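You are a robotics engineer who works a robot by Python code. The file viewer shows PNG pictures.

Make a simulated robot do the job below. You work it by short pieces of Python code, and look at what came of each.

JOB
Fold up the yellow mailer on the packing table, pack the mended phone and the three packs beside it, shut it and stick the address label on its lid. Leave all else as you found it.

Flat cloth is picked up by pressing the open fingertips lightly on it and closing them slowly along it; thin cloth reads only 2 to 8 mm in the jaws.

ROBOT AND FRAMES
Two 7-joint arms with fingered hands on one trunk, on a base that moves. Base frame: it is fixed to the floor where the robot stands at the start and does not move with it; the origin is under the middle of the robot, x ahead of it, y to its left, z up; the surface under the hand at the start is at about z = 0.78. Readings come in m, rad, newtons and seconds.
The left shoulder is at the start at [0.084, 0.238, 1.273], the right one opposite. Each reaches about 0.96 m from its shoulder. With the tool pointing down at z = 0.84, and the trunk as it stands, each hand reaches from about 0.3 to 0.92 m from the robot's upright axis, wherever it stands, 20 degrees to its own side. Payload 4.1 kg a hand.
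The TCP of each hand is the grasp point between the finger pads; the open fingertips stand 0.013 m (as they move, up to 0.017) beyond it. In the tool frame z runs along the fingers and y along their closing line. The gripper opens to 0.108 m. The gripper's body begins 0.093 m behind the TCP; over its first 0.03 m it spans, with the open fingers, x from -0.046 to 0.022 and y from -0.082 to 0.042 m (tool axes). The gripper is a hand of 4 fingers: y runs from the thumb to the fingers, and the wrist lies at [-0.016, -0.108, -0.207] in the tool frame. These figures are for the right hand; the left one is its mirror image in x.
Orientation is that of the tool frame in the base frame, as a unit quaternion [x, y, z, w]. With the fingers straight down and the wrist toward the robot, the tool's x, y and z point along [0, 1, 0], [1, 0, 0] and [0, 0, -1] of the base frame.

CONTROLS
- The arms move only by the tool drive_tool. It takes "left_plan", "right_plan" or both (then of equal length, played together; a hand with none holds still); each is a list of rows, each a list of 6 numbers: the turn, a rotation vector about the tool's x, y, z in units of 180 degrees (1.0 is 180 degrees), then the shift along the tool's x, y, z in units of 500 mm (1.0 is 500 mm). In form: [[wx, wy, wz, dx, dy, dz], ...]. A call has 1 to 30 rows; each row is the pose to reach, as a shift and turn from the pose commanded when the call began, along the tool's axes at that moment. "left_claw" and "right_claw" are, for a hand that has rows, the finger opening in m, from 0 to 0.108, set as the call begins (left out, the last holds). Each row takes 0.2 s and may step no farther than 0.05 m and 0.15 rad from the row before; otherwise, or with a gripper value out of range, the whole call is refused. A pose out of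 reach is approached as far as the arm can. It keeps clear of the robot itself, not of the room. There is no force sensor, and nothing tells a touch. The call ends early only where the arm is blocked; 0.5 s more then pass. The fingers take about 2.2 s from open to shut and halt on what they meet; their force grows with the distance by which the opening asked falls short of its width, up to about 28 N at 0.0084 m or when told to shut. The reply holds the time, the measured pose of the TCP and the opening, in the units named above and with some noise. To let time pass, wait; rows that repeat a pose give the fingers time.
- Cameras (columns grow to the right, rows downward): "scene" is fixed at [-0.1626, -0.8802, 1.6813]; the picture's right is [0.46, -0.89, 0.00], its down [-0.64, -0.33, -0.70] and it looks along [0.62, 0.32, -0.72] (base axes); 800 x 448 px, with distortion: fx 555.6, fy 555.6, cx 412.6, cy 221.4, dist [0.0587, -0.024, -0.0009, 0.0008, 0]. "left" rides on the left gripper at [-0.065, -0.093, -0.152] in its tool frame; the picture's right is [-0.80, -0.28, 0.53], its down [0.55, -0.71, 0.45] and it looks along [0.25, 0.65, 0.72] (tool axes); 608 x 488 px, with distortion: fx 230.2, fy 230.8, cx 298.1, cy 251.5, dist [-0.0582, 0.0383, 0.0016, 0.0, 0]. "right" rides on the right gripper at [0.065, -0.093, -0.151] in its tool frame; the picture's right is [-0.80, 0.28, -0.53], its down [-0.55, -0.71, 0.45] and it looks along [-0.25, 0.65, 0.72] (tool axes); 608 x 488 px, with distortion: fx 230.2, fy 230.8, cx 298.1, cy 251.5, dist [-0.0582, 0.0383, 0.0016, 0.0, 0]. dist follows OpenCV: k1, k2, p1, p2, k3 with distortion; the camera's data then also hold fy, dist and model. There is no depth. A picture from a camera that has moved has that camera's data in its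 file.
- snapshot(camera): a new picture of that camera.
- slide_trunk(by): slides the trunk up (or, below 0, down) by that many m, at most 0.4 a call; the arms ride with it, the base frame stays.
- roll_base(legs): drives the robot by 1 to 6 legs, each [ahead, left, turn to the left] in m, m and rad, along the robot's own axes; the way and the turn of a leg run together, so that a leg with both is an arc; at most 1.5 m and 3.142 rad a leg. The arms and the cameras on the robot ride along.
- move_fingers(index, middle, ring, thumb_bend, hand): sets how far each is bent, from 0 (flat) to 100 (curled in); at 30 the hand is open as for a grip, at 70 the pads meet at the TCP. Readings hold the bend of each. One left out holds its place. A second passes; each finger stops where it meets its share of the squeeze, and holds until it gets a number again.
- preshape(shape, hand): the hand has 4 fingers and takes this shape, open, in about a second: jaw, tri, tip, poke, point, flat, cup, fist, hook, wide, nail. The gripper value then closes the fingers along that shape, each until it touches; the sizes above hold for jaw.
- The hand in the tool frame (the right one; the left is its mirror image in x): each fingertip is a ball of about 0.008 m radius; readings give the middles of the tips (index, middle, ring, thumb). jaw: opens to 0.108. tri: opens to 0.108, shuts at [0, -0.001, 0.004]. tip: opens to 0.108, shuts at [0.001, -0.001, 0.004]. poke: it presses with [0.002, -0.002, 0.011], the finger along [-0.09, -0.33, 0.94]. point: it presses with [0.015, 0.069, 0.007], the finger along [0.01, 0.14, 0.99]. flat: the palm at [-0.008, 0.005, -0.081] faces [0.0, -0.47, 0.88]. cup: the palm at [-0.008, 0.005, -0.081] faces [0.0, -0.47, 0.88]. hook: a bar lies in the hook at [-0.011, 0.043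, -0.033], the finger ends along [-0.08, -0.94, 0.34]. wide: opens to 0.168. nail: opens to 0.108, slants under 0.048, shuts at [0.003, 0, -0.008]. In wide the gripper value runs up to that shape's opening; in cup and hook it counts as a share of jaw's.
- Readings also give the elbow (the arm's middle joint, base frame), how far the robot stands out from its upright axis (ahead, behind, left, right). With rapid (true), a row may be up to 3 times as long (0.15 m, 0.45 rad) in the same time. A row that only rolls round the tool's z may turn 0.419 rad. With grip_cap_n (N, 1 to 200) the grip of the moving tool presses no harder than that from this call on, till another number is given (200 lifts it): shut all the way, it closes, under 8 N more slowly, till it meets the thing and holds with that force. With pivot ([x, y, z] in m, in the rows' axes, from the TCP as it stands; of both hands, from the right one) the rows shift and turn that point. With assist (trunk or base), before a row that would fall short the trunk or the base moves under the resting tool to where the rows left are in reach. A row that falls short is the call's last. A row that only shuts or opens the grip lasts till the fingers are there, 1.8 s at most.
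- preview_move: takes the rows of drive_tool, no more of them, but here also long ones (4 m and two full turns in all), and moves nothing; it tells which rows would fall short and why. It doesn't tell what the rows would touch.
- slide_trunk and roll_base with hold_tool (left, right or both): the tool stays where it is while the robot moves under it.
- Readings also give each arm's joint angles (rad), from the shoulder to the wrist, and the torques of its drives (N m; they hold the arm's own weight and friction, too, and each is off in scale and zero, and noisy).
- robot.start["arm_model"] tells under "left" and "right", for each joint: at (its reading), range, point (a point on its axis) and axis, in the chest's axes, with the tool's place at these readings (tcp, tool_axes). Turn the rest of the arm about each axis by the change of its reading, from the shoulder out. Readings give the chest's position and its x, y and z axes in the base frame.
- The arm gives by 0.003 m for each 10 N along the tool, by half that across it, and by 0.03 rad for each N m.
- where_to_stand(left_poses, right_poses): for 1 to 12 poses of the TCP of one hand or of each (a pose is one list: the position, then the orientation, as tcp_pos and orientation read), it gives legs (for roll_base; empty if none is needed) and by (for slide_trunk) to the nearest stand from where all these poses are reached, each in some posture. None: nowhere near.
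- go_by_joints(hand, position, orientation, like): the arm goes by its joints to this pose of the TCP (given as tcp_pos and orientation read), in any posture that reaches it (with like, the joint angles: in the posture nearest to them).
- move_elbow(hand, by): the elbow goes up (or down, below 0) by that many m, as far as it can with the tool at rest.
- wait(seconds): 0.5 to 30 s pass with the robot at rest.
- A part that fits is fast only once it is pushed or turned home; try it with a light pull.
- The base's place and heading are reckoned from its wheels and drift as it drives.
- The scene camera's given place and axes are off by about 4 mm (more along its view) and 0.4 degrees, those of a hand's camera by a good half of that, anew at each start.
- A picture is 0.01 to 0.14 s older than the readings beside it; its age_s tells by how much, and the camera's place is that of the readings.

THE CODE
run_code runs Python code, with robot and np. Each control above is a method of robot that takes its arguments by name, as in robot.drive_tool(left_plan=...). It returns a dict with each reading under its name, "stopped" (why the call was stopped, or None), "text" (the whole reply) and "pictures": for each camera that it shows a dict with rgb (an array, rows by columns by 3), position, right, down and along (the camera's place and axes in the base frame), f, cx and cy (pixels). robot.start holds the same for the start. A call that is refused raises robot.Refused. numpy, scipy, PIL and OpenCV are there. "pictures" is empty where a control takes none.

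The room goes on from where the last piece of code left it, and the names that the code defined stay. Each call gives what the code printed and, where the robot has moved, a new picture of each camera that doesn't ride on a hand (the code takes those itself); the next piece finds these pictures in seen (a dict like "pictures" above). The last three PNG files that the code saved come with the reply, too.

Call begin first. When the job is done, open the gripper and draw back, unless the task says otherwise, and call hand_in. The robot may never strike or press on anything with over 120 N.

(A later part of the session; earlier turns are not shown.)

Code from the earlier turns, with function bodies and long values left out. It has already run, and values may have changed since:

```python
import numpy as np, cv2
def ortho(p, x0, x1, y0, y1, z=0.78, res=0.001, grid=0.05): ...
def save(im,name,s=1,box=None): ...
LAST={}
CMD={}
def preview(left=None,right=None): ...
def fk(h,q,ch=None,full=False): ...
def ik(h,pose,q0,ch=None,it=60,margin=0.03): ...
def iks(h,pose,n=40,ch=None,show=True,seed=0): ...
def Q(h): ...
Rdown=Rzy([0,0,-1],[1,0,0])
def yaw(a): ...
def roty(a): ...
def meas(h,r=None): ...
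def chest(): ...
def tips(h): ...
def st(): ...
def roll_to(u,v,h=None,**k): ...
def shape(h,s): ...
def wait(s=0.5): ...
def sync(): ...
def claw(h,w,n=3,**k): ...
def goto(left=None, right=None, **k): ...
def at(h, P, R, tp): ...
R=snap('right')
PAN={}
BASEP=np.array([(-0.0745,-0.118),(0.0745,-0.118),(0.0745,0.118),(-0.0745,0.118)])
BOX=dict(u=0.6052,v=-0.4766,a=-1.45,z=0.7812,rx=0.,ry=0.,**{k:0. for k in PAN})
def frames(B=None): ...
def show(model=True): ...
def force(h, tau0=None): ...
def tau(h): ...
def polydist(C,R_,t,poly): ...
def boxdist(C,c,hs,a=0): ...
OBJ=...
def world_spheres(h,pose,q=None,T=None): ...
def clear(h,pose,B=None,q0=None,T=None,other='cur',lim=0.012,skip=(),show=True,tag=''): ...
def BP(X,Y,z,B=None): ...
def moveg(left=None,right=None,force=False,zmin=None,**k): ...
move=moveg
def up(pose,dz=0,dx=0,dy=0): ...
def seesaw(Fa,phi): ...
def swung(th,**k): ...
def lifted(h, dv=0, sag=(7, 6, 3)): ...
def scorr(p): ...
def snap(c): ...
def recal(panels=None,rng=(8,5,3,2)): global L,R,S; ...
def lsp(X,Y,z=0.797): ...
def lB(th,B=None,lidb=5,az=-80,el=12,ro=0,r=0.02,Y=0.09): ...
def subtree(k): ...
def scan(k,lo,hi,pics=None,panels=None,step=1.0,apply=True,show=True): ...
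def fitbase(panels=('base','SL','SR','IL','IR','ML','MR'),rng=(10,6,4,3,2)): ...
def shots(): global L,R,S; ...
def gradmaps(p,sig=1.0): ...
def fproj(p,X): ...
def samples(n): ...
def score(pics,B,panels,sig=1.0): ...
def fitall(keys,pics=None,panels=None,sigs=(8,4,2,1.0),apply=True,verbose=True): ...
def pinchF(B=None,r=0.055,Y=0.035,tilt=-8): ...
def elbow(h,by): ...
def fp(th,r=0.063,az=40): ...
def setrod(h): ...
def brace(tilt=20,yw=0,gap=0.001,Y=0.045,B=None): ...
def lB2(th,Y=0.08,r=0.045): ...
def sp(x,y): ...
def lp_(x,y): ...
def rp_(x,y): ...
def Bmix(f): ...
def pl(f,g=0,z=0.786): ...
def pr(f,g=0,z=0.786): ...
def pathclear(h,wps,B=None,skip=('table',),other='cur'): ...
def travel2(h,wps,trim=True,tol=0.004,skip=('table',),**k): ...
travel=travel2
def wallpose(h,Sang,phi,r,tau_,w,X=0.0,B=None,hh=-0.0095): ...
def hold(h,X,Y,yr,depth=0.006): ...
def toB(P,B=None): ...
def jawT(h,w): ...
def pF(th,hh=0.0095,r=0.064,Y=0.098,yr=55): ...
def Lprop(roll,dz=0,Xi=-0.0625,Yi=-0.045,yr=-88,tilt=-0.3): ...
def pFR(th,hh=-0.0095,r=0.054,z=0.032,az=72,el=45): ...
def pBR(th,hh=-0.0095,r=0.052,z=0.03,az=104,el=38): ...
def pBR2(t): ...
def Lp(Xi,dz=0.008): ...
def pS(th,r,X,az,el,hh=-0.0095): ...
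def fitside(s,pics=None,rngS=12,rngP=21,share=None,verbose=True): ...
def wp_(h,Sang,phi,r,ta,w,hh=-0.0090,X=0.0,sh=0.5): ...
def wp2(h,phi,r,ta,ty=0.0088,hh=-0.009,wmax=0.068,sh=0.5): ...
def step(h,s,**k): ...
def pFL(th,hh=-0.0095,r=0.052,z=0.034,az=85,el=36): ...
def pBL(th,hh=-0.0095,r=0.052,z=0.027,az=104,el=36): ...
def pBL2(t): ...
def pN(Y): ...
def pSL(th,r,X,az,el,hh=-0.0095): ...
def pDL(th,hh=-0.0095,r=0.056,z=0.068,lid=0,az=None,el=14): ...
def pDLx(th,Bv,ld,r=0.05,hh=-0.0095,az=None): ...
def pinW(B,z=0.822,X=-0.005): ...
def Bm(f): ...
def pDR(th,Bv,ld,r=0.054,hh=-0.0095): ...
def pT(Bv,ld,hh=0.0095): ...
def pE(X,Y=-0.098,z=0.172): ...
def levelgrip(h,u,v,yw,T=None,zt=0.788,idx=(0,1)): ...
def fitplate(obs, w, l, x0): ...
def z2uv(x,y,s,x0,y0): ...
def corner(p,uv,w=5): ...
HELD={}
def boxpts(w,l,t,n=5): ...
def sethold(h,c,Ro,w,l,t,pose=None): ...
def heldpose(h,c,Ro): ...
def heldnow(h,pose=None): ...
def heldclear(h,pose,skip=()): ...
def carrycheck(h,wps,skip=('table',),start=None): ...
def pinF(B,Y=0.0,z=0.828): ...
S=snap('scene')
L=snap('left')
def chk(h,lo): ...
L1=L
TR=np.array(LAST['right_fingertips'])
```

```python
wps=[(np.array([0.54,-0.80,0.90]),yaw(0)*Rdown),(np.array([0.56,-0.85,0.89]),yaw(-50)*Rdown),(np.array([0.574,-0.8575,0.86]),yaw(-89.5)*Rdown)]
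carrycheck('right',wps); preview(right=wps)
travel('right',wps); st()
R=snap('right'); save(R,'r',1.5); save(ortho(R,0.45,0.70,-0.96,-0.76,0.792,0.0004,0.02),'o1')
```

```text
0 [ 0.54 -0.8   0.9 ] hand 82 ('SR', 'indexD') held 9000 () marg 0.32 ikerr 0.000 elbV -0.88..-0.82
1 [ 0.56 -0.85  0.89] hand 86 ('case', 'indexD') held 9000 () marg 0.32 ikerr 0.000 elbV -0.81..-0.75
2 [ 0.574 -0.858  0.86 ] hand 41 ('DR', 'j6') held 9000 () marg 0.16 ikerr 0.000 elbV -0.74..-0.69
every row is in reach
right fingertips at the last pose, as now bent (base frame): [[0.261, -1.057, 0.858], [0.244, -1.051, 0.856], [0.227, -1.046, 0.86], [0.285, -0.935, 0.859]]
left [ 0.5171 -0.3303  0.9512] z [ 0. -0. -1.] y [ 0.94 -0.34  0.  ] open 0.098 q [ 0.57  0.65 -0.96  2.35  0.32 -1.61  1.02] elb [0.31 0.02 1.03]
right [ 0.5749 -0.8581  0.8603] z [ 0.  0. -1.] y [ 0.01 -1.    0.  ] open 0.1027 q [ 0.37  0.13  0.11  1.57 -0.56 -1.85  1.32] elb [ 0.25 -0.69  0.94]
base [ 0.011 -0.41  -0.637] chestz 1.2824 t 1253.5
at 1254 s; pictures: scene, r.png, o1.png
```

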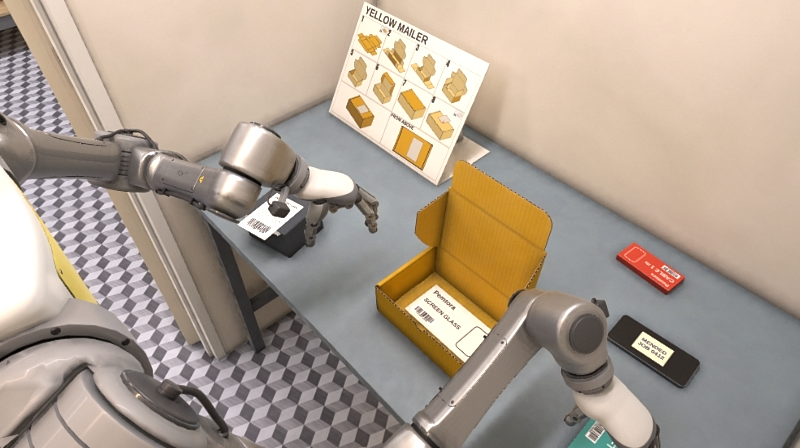

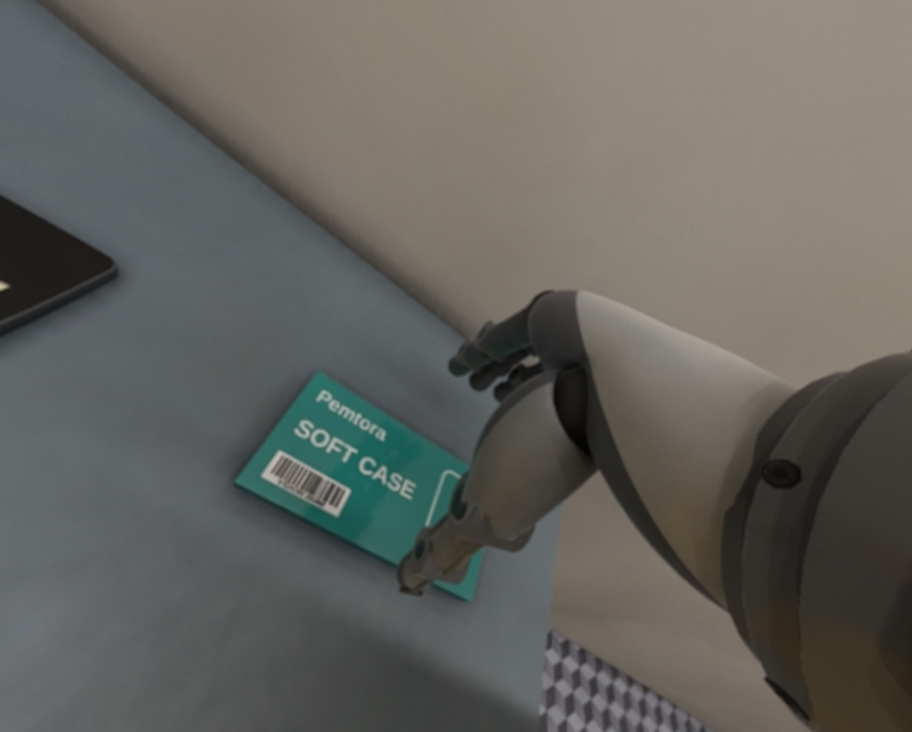

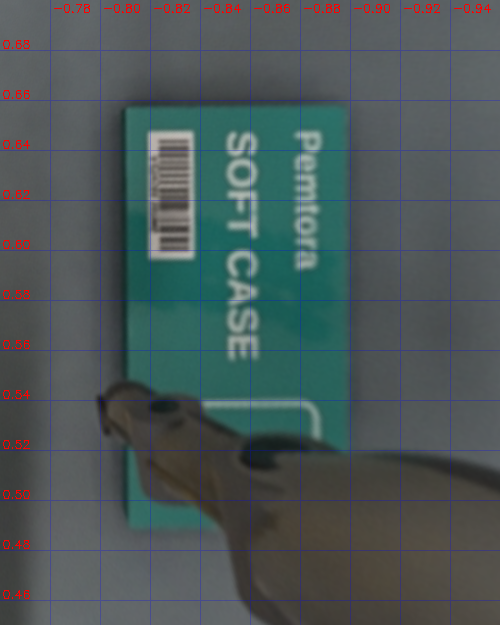

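```python
claw('right',0.108,4)
T=np.array(LAST['right_fingertips'])
ps=levelgrip('right',0.5735,-0.8548,-89.7,zt=0.7885,idx=(0,1,2)); 
t=np.degrees((T[:2,2].mean()-T[3,2])/(T[1,1]-T[3,1])); Rg=yaw(-89.7)*roty(-t)*Rdown
ps=at('right',[0.5735,-0.8548,0.7885],Rg,(T[1]+T[3])/2)
goto(right=up(ps,0.025),ds=0.015); print(tips('right')); t0=tau('right')
move(right=ps,ds=0.005,hold=2,quiet=True); print(np.round(tips('right'),4),np.round(force('right',t0),1))
R0=snap('right')
claw('right',0.076,9,grip_cap_n=12); wait(0.5); print(LAST['right_opening'],np.round(tips('right'),4))
Tm=tips('right'); mid=(Tm[:3].mean(0)+Tm[3])/2
sethold('right',[0.5735,mid[1],0.792],yaw(-89.7),0.089,0.169,0.012)
R1=snap('right')
move(right=up(ps,0.015),ds=0.004,hold=2,quiet=True); print(LAST['right_opening'])
R=snap('right'); save(np.hstack([p['rgb'][180:440,100:400] for p in (R0,R1,R)]),'r',2)
```

```text
right err mm [-0.2  0.5  0.6] rot [0.002 0.004 0.002] open 0.1027
[[ 0.5906 -0.9164  0.8138]
 [ 0.5717 -0.916   0.814 ]
 [ 0.5545 -0.9163  0.8178]
 [ 0.5748 -0.7926  0.8142]]
[[ 0.589  -0.9154  0.7891]
 [ 0.5701 -0.9149  0.7893]
 [ 0.5529 -0.9151  0.7931]
 [ 0.5735 -0.7915  0.7891]] [ 0.4 -1.6 -0.8]
0.0852 [[ 0.5896 -0.9023  0.788 ]
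 [ 0.5706 -0.9026  0.7892]
 [ 0.5537 -0.9025  0.7927]
 [ 0.5753 -0.8035  0.7885]]
0.0855
at 1264 s; pictures: scene, r.png
```

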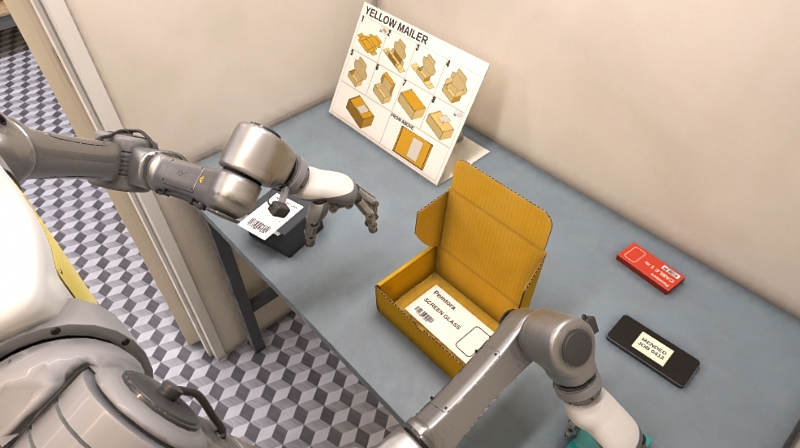

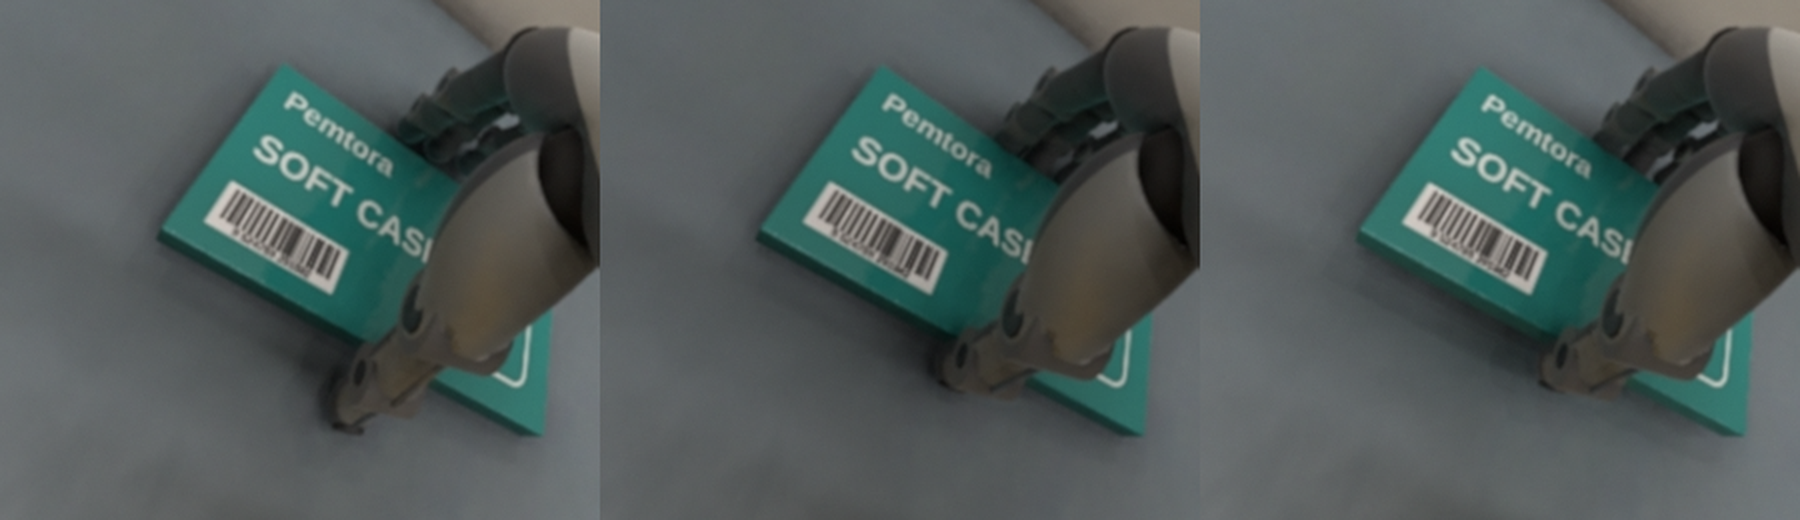

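```python
OBJ.pop('case',None); a=BOX['a']
wC=[heldpose('right',[0.57,-0.84,0.82],yaw(-60)),heldpose('right',[0.56,-0.80,0.83],yaw(a)),heldpose('right',[0.55,-0.79,0.905],yaw(a)),heldpose('right',BP(-0.05,0.0,0.905),yaw(a)),heldpose('right',BP(0.003,0.0,0.89),yaw(a)),heldpose('right',BP(0.003,0.0,0.799),yaw(a))]
carrycheck('right',wC,skip=('table','base'))
```

```text
0 [ 0.576 -0.836  0.82 ] hand 24 ('DR', 'j6') held 114 ('SR',) marg 0.32 ikerr 0.000 elbV -0.71..-0.68
1 [ 0.56  -0.793  0.83 ] hand 58 ('DR', 'cam') held 71 ('SR',) marg 0.47 ikerr 0.000 elbV -0.82..-0.72
2 [ 0.55  -0.783  0.905] hand 119 ('DR', 'indexP') held 65 ('SR',) marg 0.37 ikerr 0.000 elbV -0.83..-0.82
3 [ 0.551 -0.516  0.905] hand 4 ('DR', 'ringM') held 31 ('DR',) marg 0.31 ikerr 0.000 elbV -0.83..-0.68
4 [ 0.604 -0.517  0.89 ] hand 18 ('lid', 'ringM') held 25 ('DL',) marg 0.33 ikerr 0.000 elbV -0.68..-0.68
5 [ 0.604 -0.517  0.799] hand 9 ('B', 'ringM') held 25 ('DL',) marg 0.44 ikerr 0.000 elbV -0.68..-0.68
at 1264 s; pictures: none, as the robot has not moved
```

```python
wC[2]=heldpose('right',[0.528,-0.76,0.90],yaw(a)); wC[3]=heldpose('right',BP(-0.07,0.0,0.90),yaw(a))
carrycheck('right',wC,skip=('table','base'))
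move(right=wC[0:2],ds=0.015,dr=0.08,quiet=True); chk('right',0.082)
move(right=wC[2:4],ds=0.015,dr=0.08,quiet=True); chk('right',0.082)
goto(right=wC[4],ds=0.012); chk('right',0.082)
shots(); fitall(['u','v','a'],pics=[R],sigs=(4,2,1.0),apply=False); fitall(['u','v','a'],pics=[L],sigs=(4,2,1.0),apply=False); show()
```

```text
0 [ 0.576 -0.836  0.82 ] hand 24 ('DR', 'j6') held 114 ('SR',) marg 0.32 ikerr 0.000 elbV -0.71..-0.68
1 [ 0.56  -0.793  0.83 ] hand 58 ('DR', 'cam') held 71 ('SR',) marg 0.47 ikerr 0.000 elbV -0.82..-0.72
2 [ 0.528 -0.753  0.9  ] hand 96 ('DR', 'indexM') held 41 ('SR',) marg 0.30 ikerr 0.000 elbV -0.82..-0.82
3 [ 0.531 -0.515  0.9  ] hand 24 ('DR', 'ringM') held 26 ('MR',) marg 0.28 ikerr 0.000 elbV -0.81..-0.67
4 [ 0.604 -0.517  0.89 ] hand 18 ('lid', 'ringM') held 23 ('F',) marg 0.32 ikerr 0.000 elbV -0.67..-0.67
5 [ 0.604 -0.517  0.799] hand 9 ('B', 'ringM') held 25 ('DL',) marg 0.44 ikerr 0.000 elbV -0.68..-0.67
open 0.0858; open 0.0842; right err mm [ 0.7 -0.4  1.4] rot [ 0.001  0.002 -0.001] open 0.0842
open 0.0842; {'u': 0.5992, 'v': -0.5244, 'a': -1.6} score 0.41
{'u': 0.6017, 'v': -0.5228, 'a': -2.9} score 0.46
at 1277 s; pictures: scene, s.png, lr.png
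```

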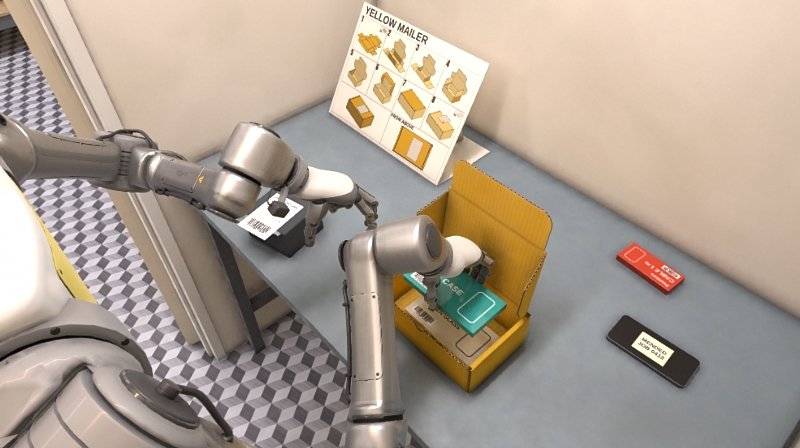

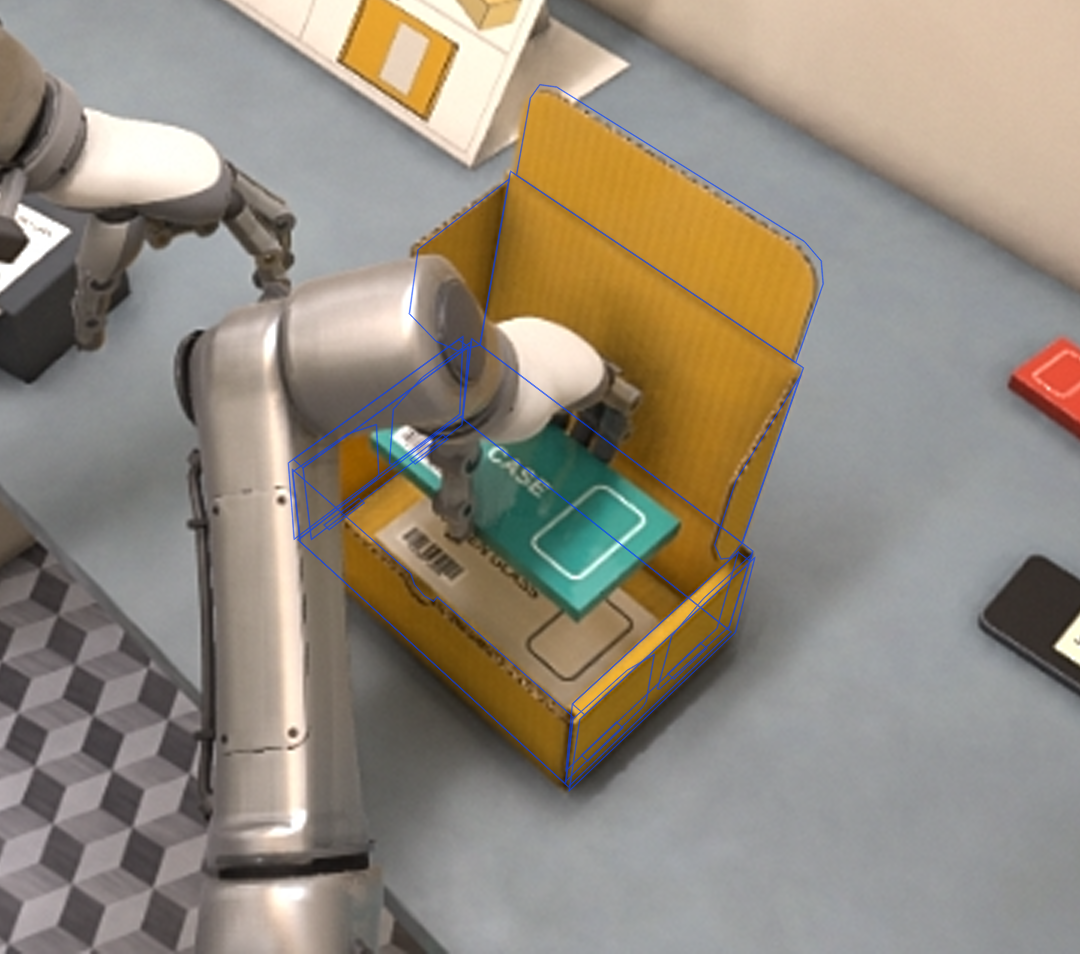

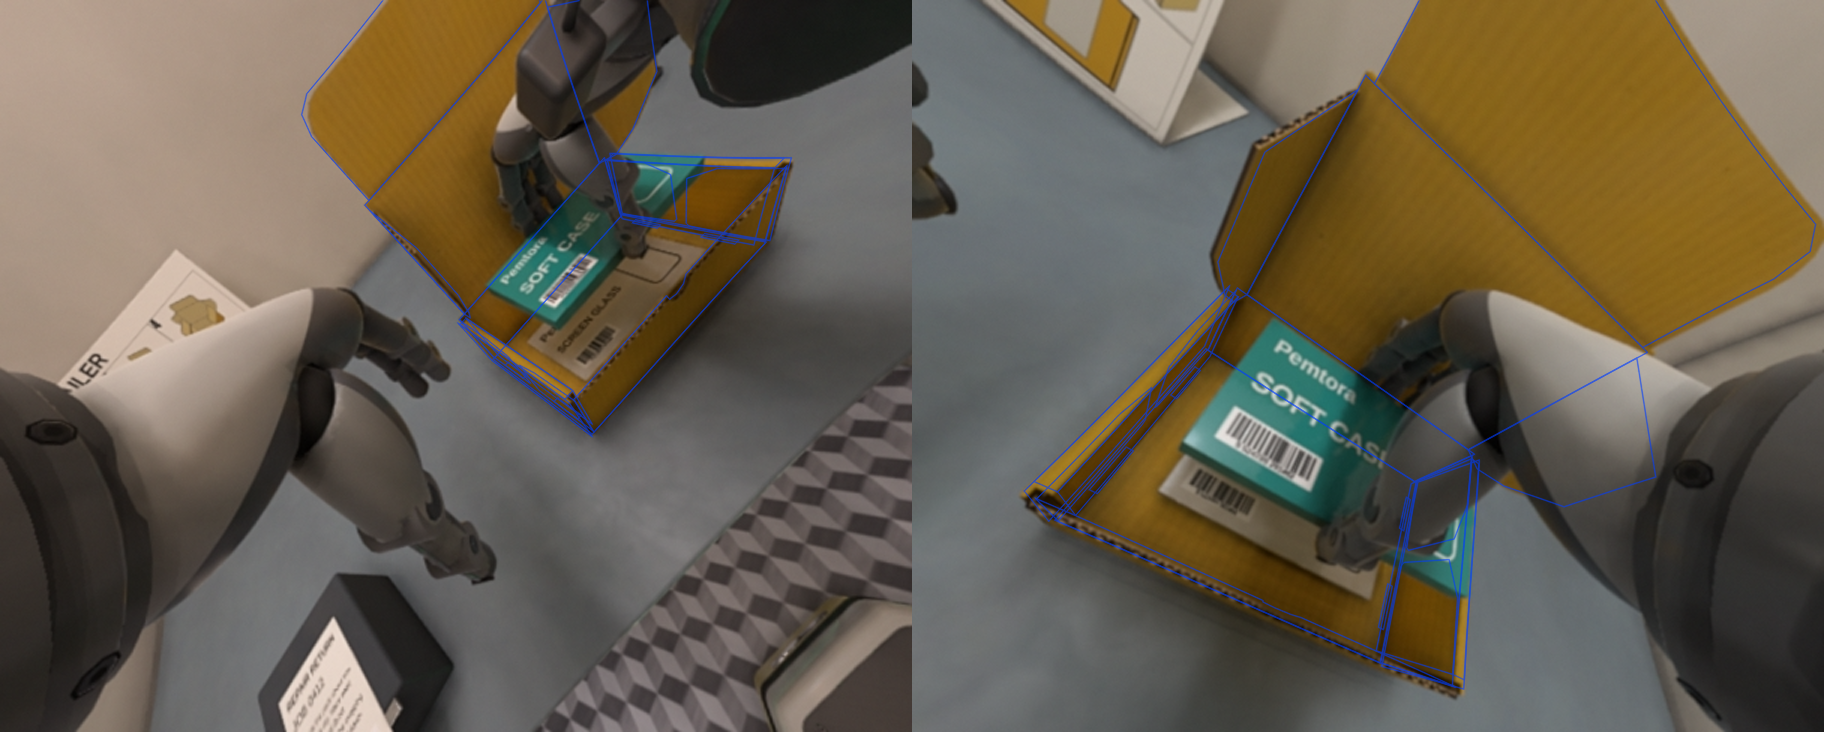

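```python
BOX.update(u=0.5995,v=-0.524,a=-1.8); a=BOX['a']; t0=tau('right')
for z in (0.83,0.805,0.80,0.7975):
    move(right=heldpose('right',BP(0.002,0.0,z),yaw(a)),ds=0.009,hold=1,quiet=True); print(z,np.round(force('right',t0),1),np.round(heldnow('right')[0],4),LAST['right_opening'])
claw('right',0.098,6); print(LAST['right_opening'])
move(right=up(CMD['right'],0.105),ds=0.015,quiet=True)
HELD.clear()
shots(); show(False)
```

```text
0.83 [ 1.9  0.1 -1.7] [ 0.5995 -0.5253  0.8324] 0.0842
0.805 [ 1.8  0.3 -1.7] [ 0.6016 -0.5257  0.8058] 0.0842
0.8 [ 3.5  0.2 -1.4] [ 0.6008 -0.5248  0.8014] 0.0842
0.7975 [3.2 0.1 4.4] [ 0.6008 -0.526   0.8017] 0.0837
0.1001
at 1287 s; pictures: scene, s.png, lr.png
```

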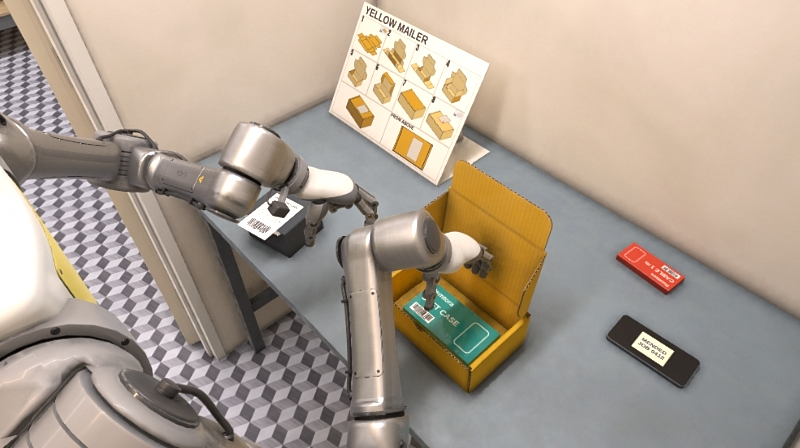

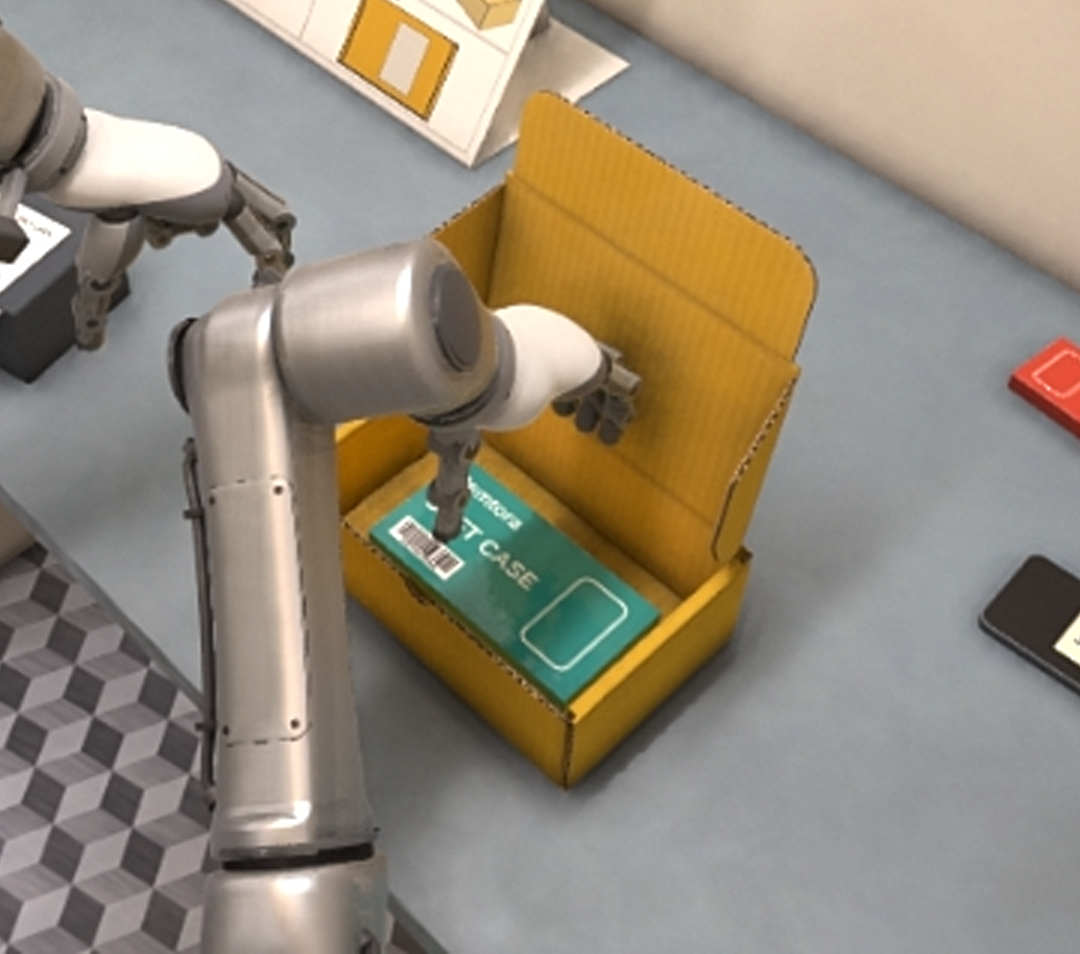

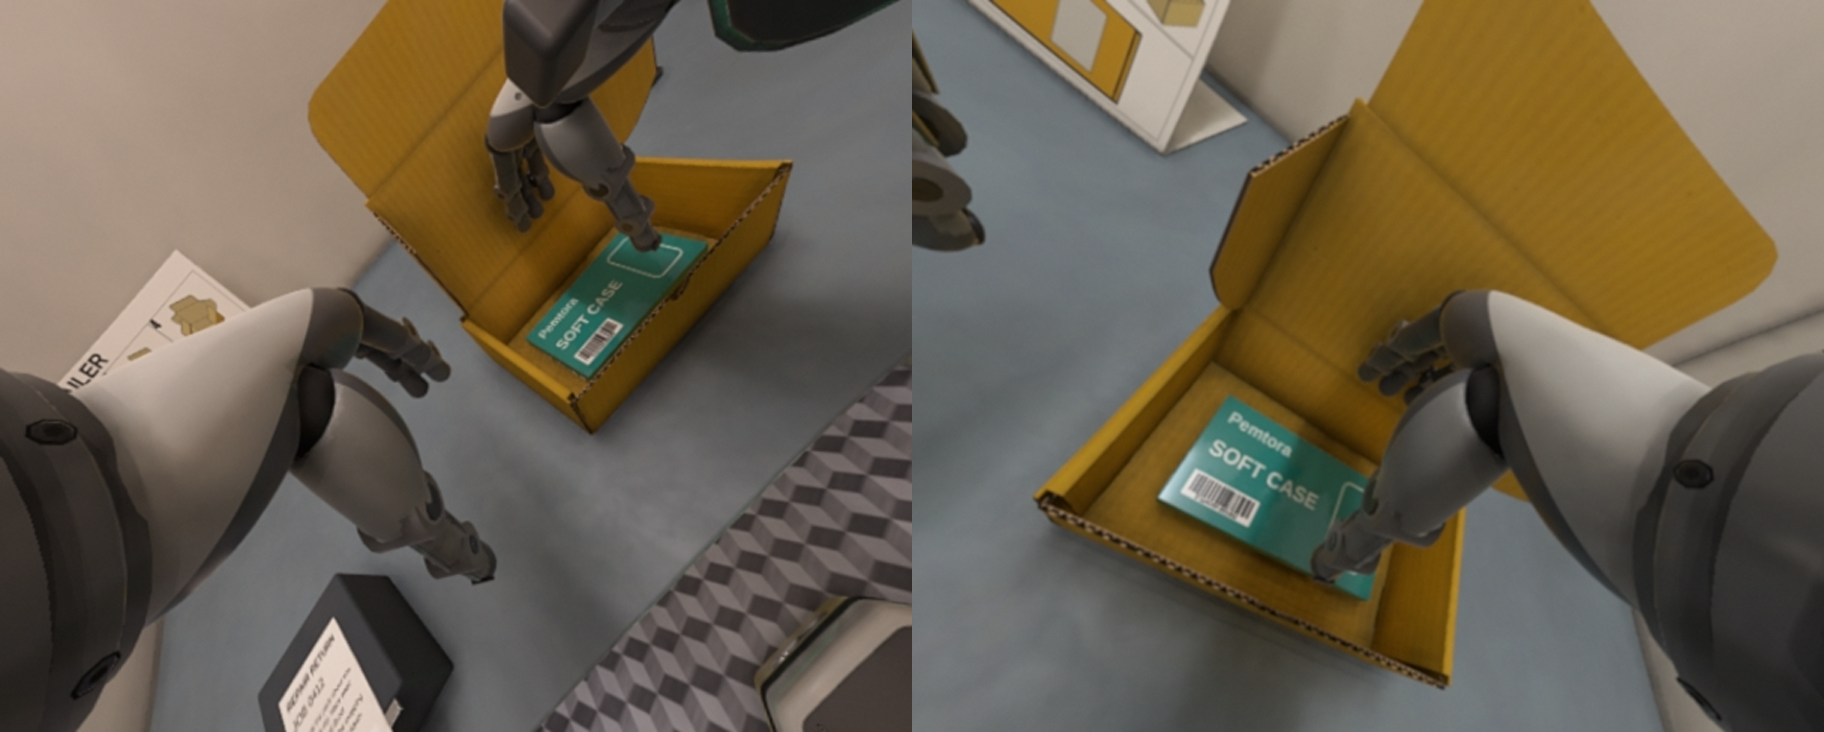

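```python
wps=[(np.array([0.525,-0.52,0.915]),yaw(0)*Rdown),(np.array([0.53,-0.78,0.915]),yaw(0)*Rdown),(np.array([0.82,-0.815,0.85]),yaw(1)*Rdown)]
carrycheck('right',wps+[(np.array([0.82,-0.815,0.793]),yaw(1)*Rdown)],skip=('table','phone'))
travel('right',wps); st()
shape('right','tri'); claw('right',0.092,6)
R=snap('right'); S=snap('scene'); save(R,'r',1.5); save(np.hstack([ortho(p,0.76,0.88,-0.92,-0.72,0.788,0.0003,0.02) for p in (R,S)]),'o1'); print(np.array(LAST['right_fingertips']))
```

```text
0 [ 0.525 -0.52   0.915] hand 25 ('lid', 'ringM') held 9000 () marg 0.25 ikerr 0.000 elbV -0.72..-0.71
1 [ 0.53  -0.78   0.915] hand 20 ('DR', 'ringM') held 9000 () marg 0.24 ikerr 0.000 elbV -0.87..-0.72
2 [ 0.82  -0.815  0.85 ] hand 80 ('DR', 'cam') held 9000 () marg 0.33 ikerr 0.000 elbV -0.87..-0.79
3 [ 0.82  -0.815  0.793] hand 70 ('cable', 'indexD') held 9000 () marg 0.67 ikerr 0.000 elbV -0.78..-0.76
left [ 0.5185 -0.33    0.9499] z [ 0. -0. -1.] y [ 0.94 -0.34  0.  ] open 0.098 q [ 0.56  0.65 -0.96  2.35  0.32 -1.61  1.02] elb [0.31 0.02 1.03]
right [ 0.8205 -0.8142  0.8499] z [ 0.  0. -1.] y [1.   0.02 0.  ] open 0.1 q [ 0.76  0.51 -0.32  0.95  0.58 -0.96  0.14] elb [ 0.37 -0.79  1.06]
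base [ 0.011 -0.41  -0.637] chestz 1.2812 t 1299.1
[[ 0.0096  0.0522  0.0068]
 [-0.0085  0.0534  0.0043]
 [-0.0272 -0.0087 -0.0601]
 [-0.0064 -0.0535  0.0025]]
at 1303 s; pictures: scene, r.png, o1.png
```

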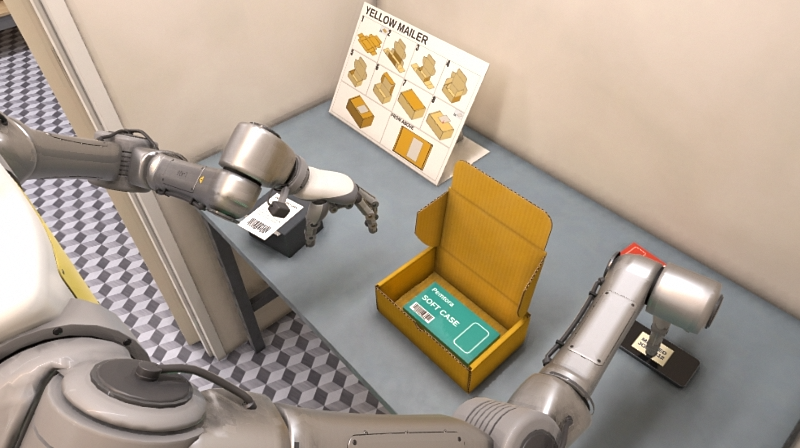

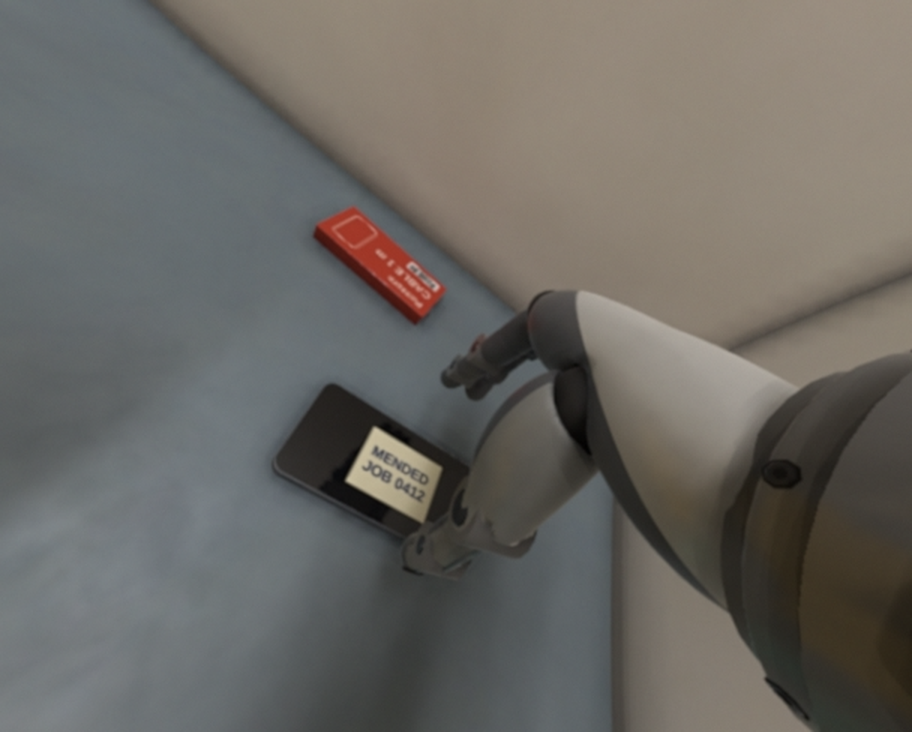

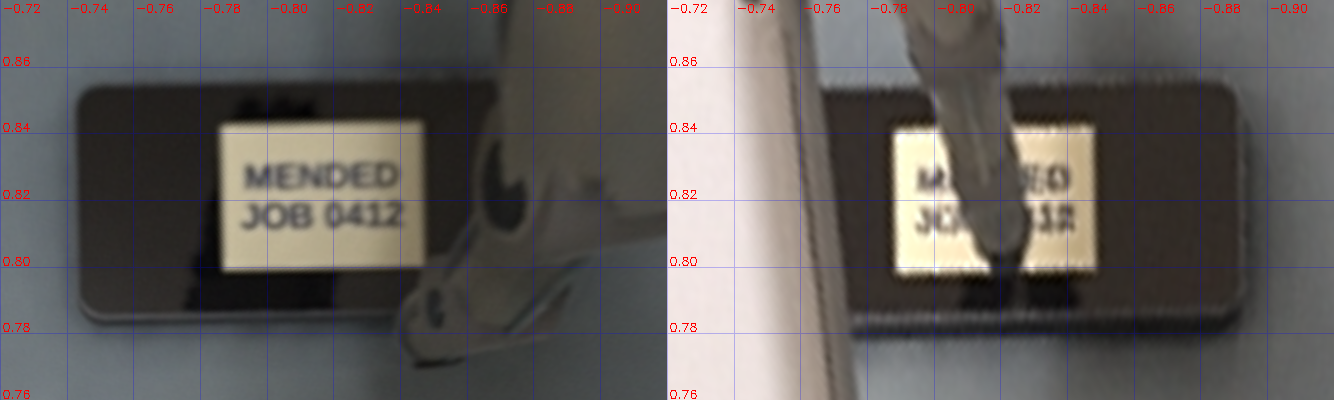

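```python
PH=dict(u=0.8208,v=-0.8168,a=1.0)
TT_R=np.array([[0.009,0.043,0.0045],[-0.0095,0.043,0.004],[-0.027,-0.008,-0.06],[-0.004,-0.043,0.0025]])
ps=levelgrip('right',PH['u'],PH['v'],PH['a'],T=TT_R)
goto(right=up(ps,0.018),ds=0.012); print(tips('right')); t0=tau('right')
move(right=up(ps,-0.001),ds=0.004,hold=2,quiet=True); print(np.round(tips('right'),4),np.round(force('right',t0),1))
R0=snap('right')
claw('right',0.058,9,grip_cap_n=14); wait(0.5); print(LAST['right_opening'],np.round(tips('right'),4),np.round(force('right',t0),1))
Tm=tips('right'); mid=(Tm[:2].mean(0)+Tm[3])/2
sethold('right',[mid[0],PH['v'],0.788],yaw(PH['a']),0.071,0.147,0.008)
R1=snap('right')
move(right=up(ps,0.011),ds=0.003,hold=2,quiet=True); print(LAST['right_opening'],np.round(force('right',t0),1),np.round(tips('right'),4))
R=snap('right'); save(np.hstack([p['rgb'][200:420,130:390] for p in (R0,R1,R)]),'r',2.4)
```

```text
right err mm [ 1.5 -0.4 -0.3] rot [ 0.001 -0.002  0.004] open 0.0911
[[ 0.8762 -0.8047  0.8064]
 [ 0.8769 -0.823   0.8066]
 [ 0.8127 -0.8425  0.869 ]
 [ 0.7682 -0.8221  0.8058]]
[[ 0.8755 -0.8034  0.7902]
 [ 0.8748 -0.8221  0.7898]
 [ 0.8121 -0.841   0.8528]
 [ 0.7675 -0.8208  0.7896]] [-0.6 -1.   2.7]
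0.0651 [[ 0.8583 -0.804   0.7884]
 [ 0.8593 -0.8234  0.7894]
 [ 0.8159 -0.8413  0.8628]
 [ 0.7766 -0.82    0.7887]] [-4.3 -1.   5.4]
0.0653 [-2.  -0.1  0.5] [[ 0.8619 -0.8042  0.7999]
 [ 0.8626 -0.823   0.7999]
 [ 0.8171 -0.8416  0.8733]
 [ 0.7796 -0.819   0.7995]]
at 1312 s; pictures: scene, r.png
```

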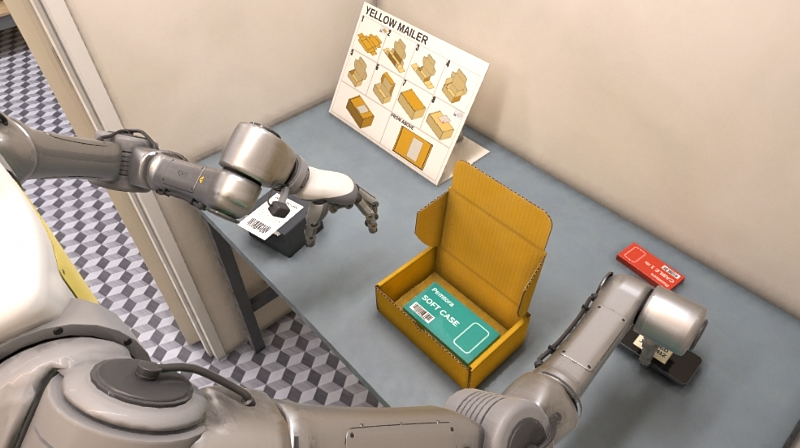

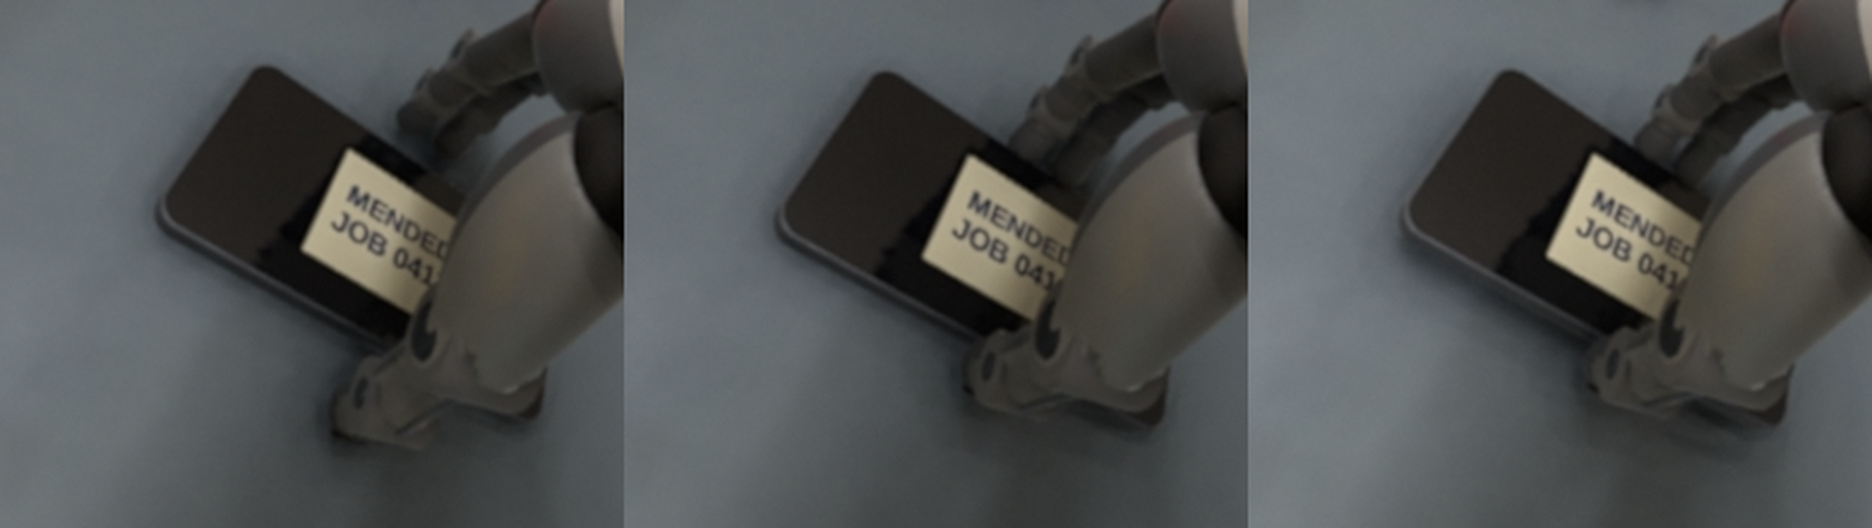

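```python
OBJ.pop('phone',None)
cs=[z2uv(1593-1248,153,2.4,130,200),z2uv(1546-1248,257,2.4,130,200)]
def pc(): 
    global R
    R=snap('right'); print(LAST['right_opening'],[np.round(corner(R,c,4),2) for c in cs])
pc()
p1=heldpose('right',[0.53,-0.77,0.801],yaw(a)); carrycheck('right',[p1])
move(right=p1,ds=0.015,hold=2,quiet=True); pc(); print(np.round(tips('right'),4))
move(right=[up(p1,0.012),p1,up(p1,0.014),up(p1,0.002)],ds=0.02,hold=2,quiet=True); pc()
wait(6); pc()
save(R,'r',3,box=(130,200,390,420))
```

```text
0.0653 [array([273.48, 263.36], dtype=float32), array([253.62, 306.2 ], dtype=float32)]
0 [ 0.533 -0.767  0.806] hand 59 ('DR', 'cam') held 54 ('SR',) marg 0.51 ikerr 0.000 elbV -0.83..-0.78
0.0568 [array([273.25, 263.25], dtype=float32), array([253.67, 306.58], dtype=float32)]
[[ 0.5692 -0.7602  0.8036]
 [ 0.5684 -0.779   0.803 ]
 [ 0.5211 -0.7944  0.8669]
 [ 0.4953 -0.771   0.803 ]]
0.0568 [array([270.92, 267.18], dtype=float32), array([253.67, 306.58], dtype=float32)]
0.0568 [array([273.25, 263.25], dtype=float32), array([253.67, 306.58], dtype=float32)]
at 1324 s; pictures: scene, r.png
```

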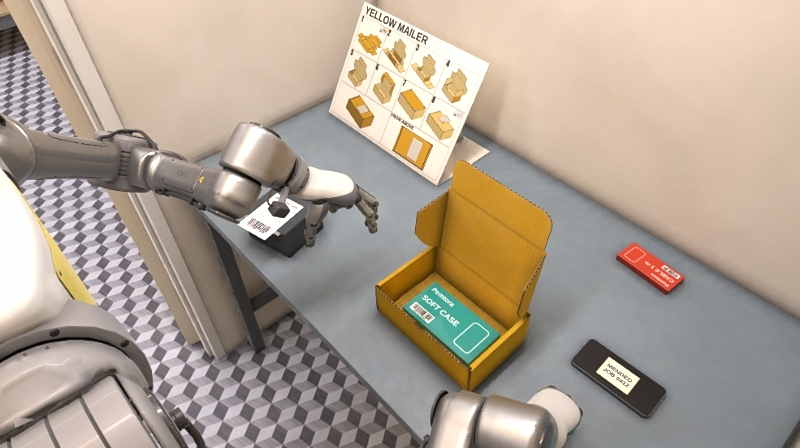

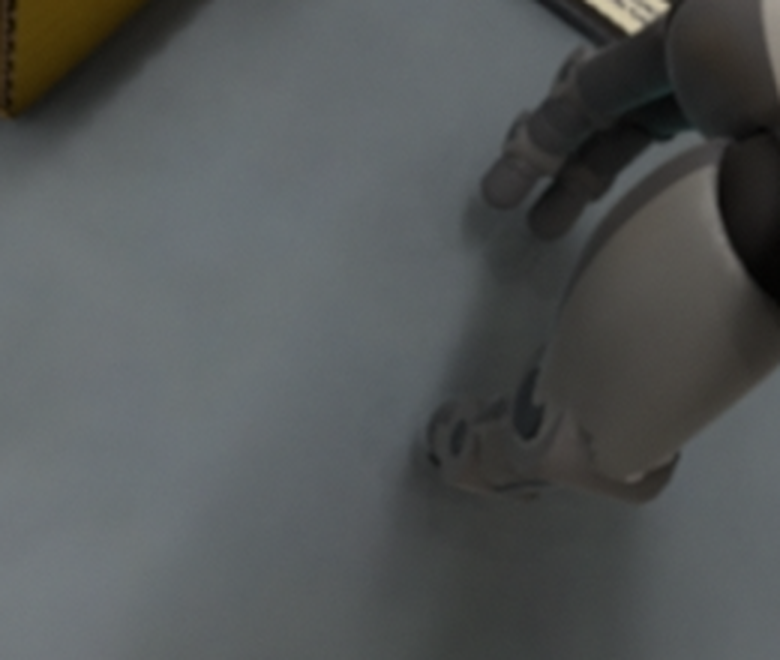

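```python
HELD.clear()
S=snap('scene'); R=snap('right')
save(np.hstack([ortho(S,0.66,1.06,-0.92,-0.62,0.788,0.0005,0.02)]),'o1')
OBJ['phone']=((0.735,-0.80,0.784),(0.036,0.074,0.004),1)
print({k:LAST[k] for k in LAST if 'stand' in k or 'trunk' in k or 'out' in k})
print([k for k in LAST])
c0,CR=chest()
for du,dv in ((0.13,0),(0.16,0),(0.16,-0.03)):
    ch=(c0+[du,dv,0],CR); ps=(np.array([0.985,-0.72,0.795]),yaw(-6)*Rdown)
    q,e=ik('right',ps,[0.76,0.51,-0.32,0.95,0.58,-0.96,0.14],ch); _,_,pts,axs=fk('right',q,ch,True); print(du,dv,np.round(q,2),e,np.round(pts[3],2),np.round(pts[5],2),np.round(-axs[5],2))
```

```text
{'trunk travel left (down, up)': [-0.789, 0.151], 'stands out': [0.6, 0.289, 0.506, 0.506]}
['stopped', 'text', 'time_s', 'left_tcp_pos', 'left_orientation', 'left_opening', 'left_shape', 'left_bend', 'left_fingertips', 'left_joint angles', 'left_joint torques', 'left_elbow', 'right_tcp_pos', 'right_orientation', 'right_opening', 'right_shape', 'right_bend', 'right_fingertips', 'right_joint angles', 'right_joint torques', 'right_elbow', 'trunk travel left (down, up)', 'robot x, y, heading', 'stands out', 'chest position', 'chest axes', 'pictures']
0.13 0 [ 0.94  0.28 -0.42  0.48  0.41 -0.72  0.36] 3.715235375007804e-05 [ 0.55 -0.69  1.09] [ 0.88 -0.72  1.  ] [-0.18  0.96 -0.21]
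0.16 0 [ 0.77  0.33 -0.39  0.82  0.32 -0.87  0.44] 1.9722544391454674e-05 [ 0.54 -0.72  1.04] [ 0.88 -0.72  1.  ] [-0.24  0.94 -0.26]
0.16 -0.03 [ 0.77  0.29 -0.41  0.84  0.27 -0.89  0.49] 4.378185042890673e-05 [ 0.54 -0.74  1.04] [ 0.88 -0.72  1.  ] [-0.29  0.91 -0.29]
at 1324 s; pictures: o1.png
```

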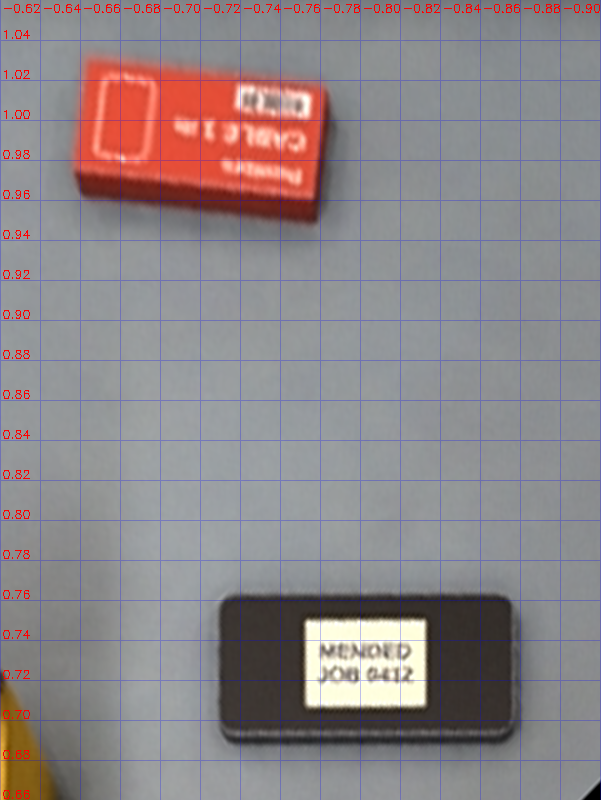

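```python
OBJ['phone']=((0.729,-0.803,0.784),(0.036,0.074,0.004),0)
travel('left',[(np.array([0.54,-0.22,0.98]),yaw(-10)*Rdown)],trim=False)
travel('right',[(np.array([0.55,-0.79,0.88]),yaw(0)*Rdown),(np.array([0.78,-0.76,0.88]),yaw(-6)*Rdown)],trim=False)
shape('right','jaw'); claw('right',0.085,5)
st()
c0,CR=chest(); d=np.array([0.16,-0.04,0])
for h in ('left','right'):
    C,r,n=world_spheres(h,meas(h),Q(h)); w=(9,)
    for f in np.linspace(0,1,9):
        for k,(R_,t_) in frames().items():
            dd=polydist(C+d*f,R_,t_,BASEP if k=='base' else PAN[k][3])-r; w=min(w,(dd.min(),k,n[dd.argmin()]))
        for k,o in OBJ.items():
            dd=boxdist(C+d*f,*o)-r; w=min(w,(dd.min(),k,n[dd.argmin()]))
    print(h,w)
```

```text
left [ 0.5406 -0.2198  0.9795] z [ 0.  0. -1.] y [ 0.98 -0.17  0.  ] open 0.098 q [ 0.48  0.86 -0.75  2.41  0.44 -1.58  1.04] elb [0.27 0.09 1.06]
right [ 0.7825 -0.7604  0.8779] z [ 0.  0. -1.] y [ 0.99 -0.11  0.  ] open 0.0832 q [ 0.63  0.47 -0.3   1.3   0.36 -1.19  0.44] elb [ 0.34 -0.79  1.03]
base [ 0.011 -0.41  -0.637] chestz 1.2826 t 1333.7
left (np.float64(0.08791822629371741), 'wallL', 'elbow')
right (np.float64(0.03073775980820885), 'T', 'cam')
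at 1334 s; pictures: scene
```

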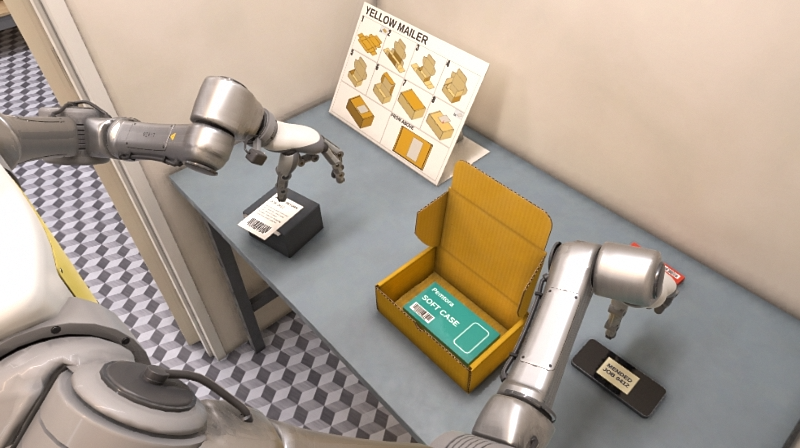

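```python
roll_to(0.171,-0.45); sync(); st()
shots()
fitall(['u','v','a'],pics=[L],sigs=(4,2,1.0),apply=False); fitall(['u','v','a'],pics=[S],sigs=(4,2,1.0),apply=False)
save(np.hstack([ortho(p,0.93,1.10,-0.82,-0.62,0.80,0.0004,0.02) for p in (R,S)]),'o1'); save(np.hstack([L['rgb'],R['rgb']]),'lr',1.5)
clear('right',CMD['right'],lim=0.06)
```

```text
left [ 0.7016 -0.2601  0.9798] z [ 0.  0. -1.] y [ 0.98 -0.17  0.  ] open 0.098 q [ 0.48  0.86 -0.75  2.41  0.44 -1.58  1.04] elb [0.44 0.05 1.07]
right [ 0.9426 -0.8021  0.8788] z [ 0.  0. -1.] y [ 0.99 -0.11  0.  ] open 0.0832 q [ 0.63  0.47 -0.3   1.3   0.36 -1.19  0.44] elb [ 0.5  -0.83  1.03]
base [ 0.17  -0.444 -0.637] chestz 1.2825 t 1336.5
{'u': 0.6032, 'v': -0.5213, 'a': -3.1} score 0.17
{'u': 0.5965, 'v': -0.5249, 'a': -1.9} score 0.47
 right ik 0.000 marg 0.83 elb [ 0.5  -0.83  1.03] |
at 1336 s; pictures: scene, o1.png, lr.png
```

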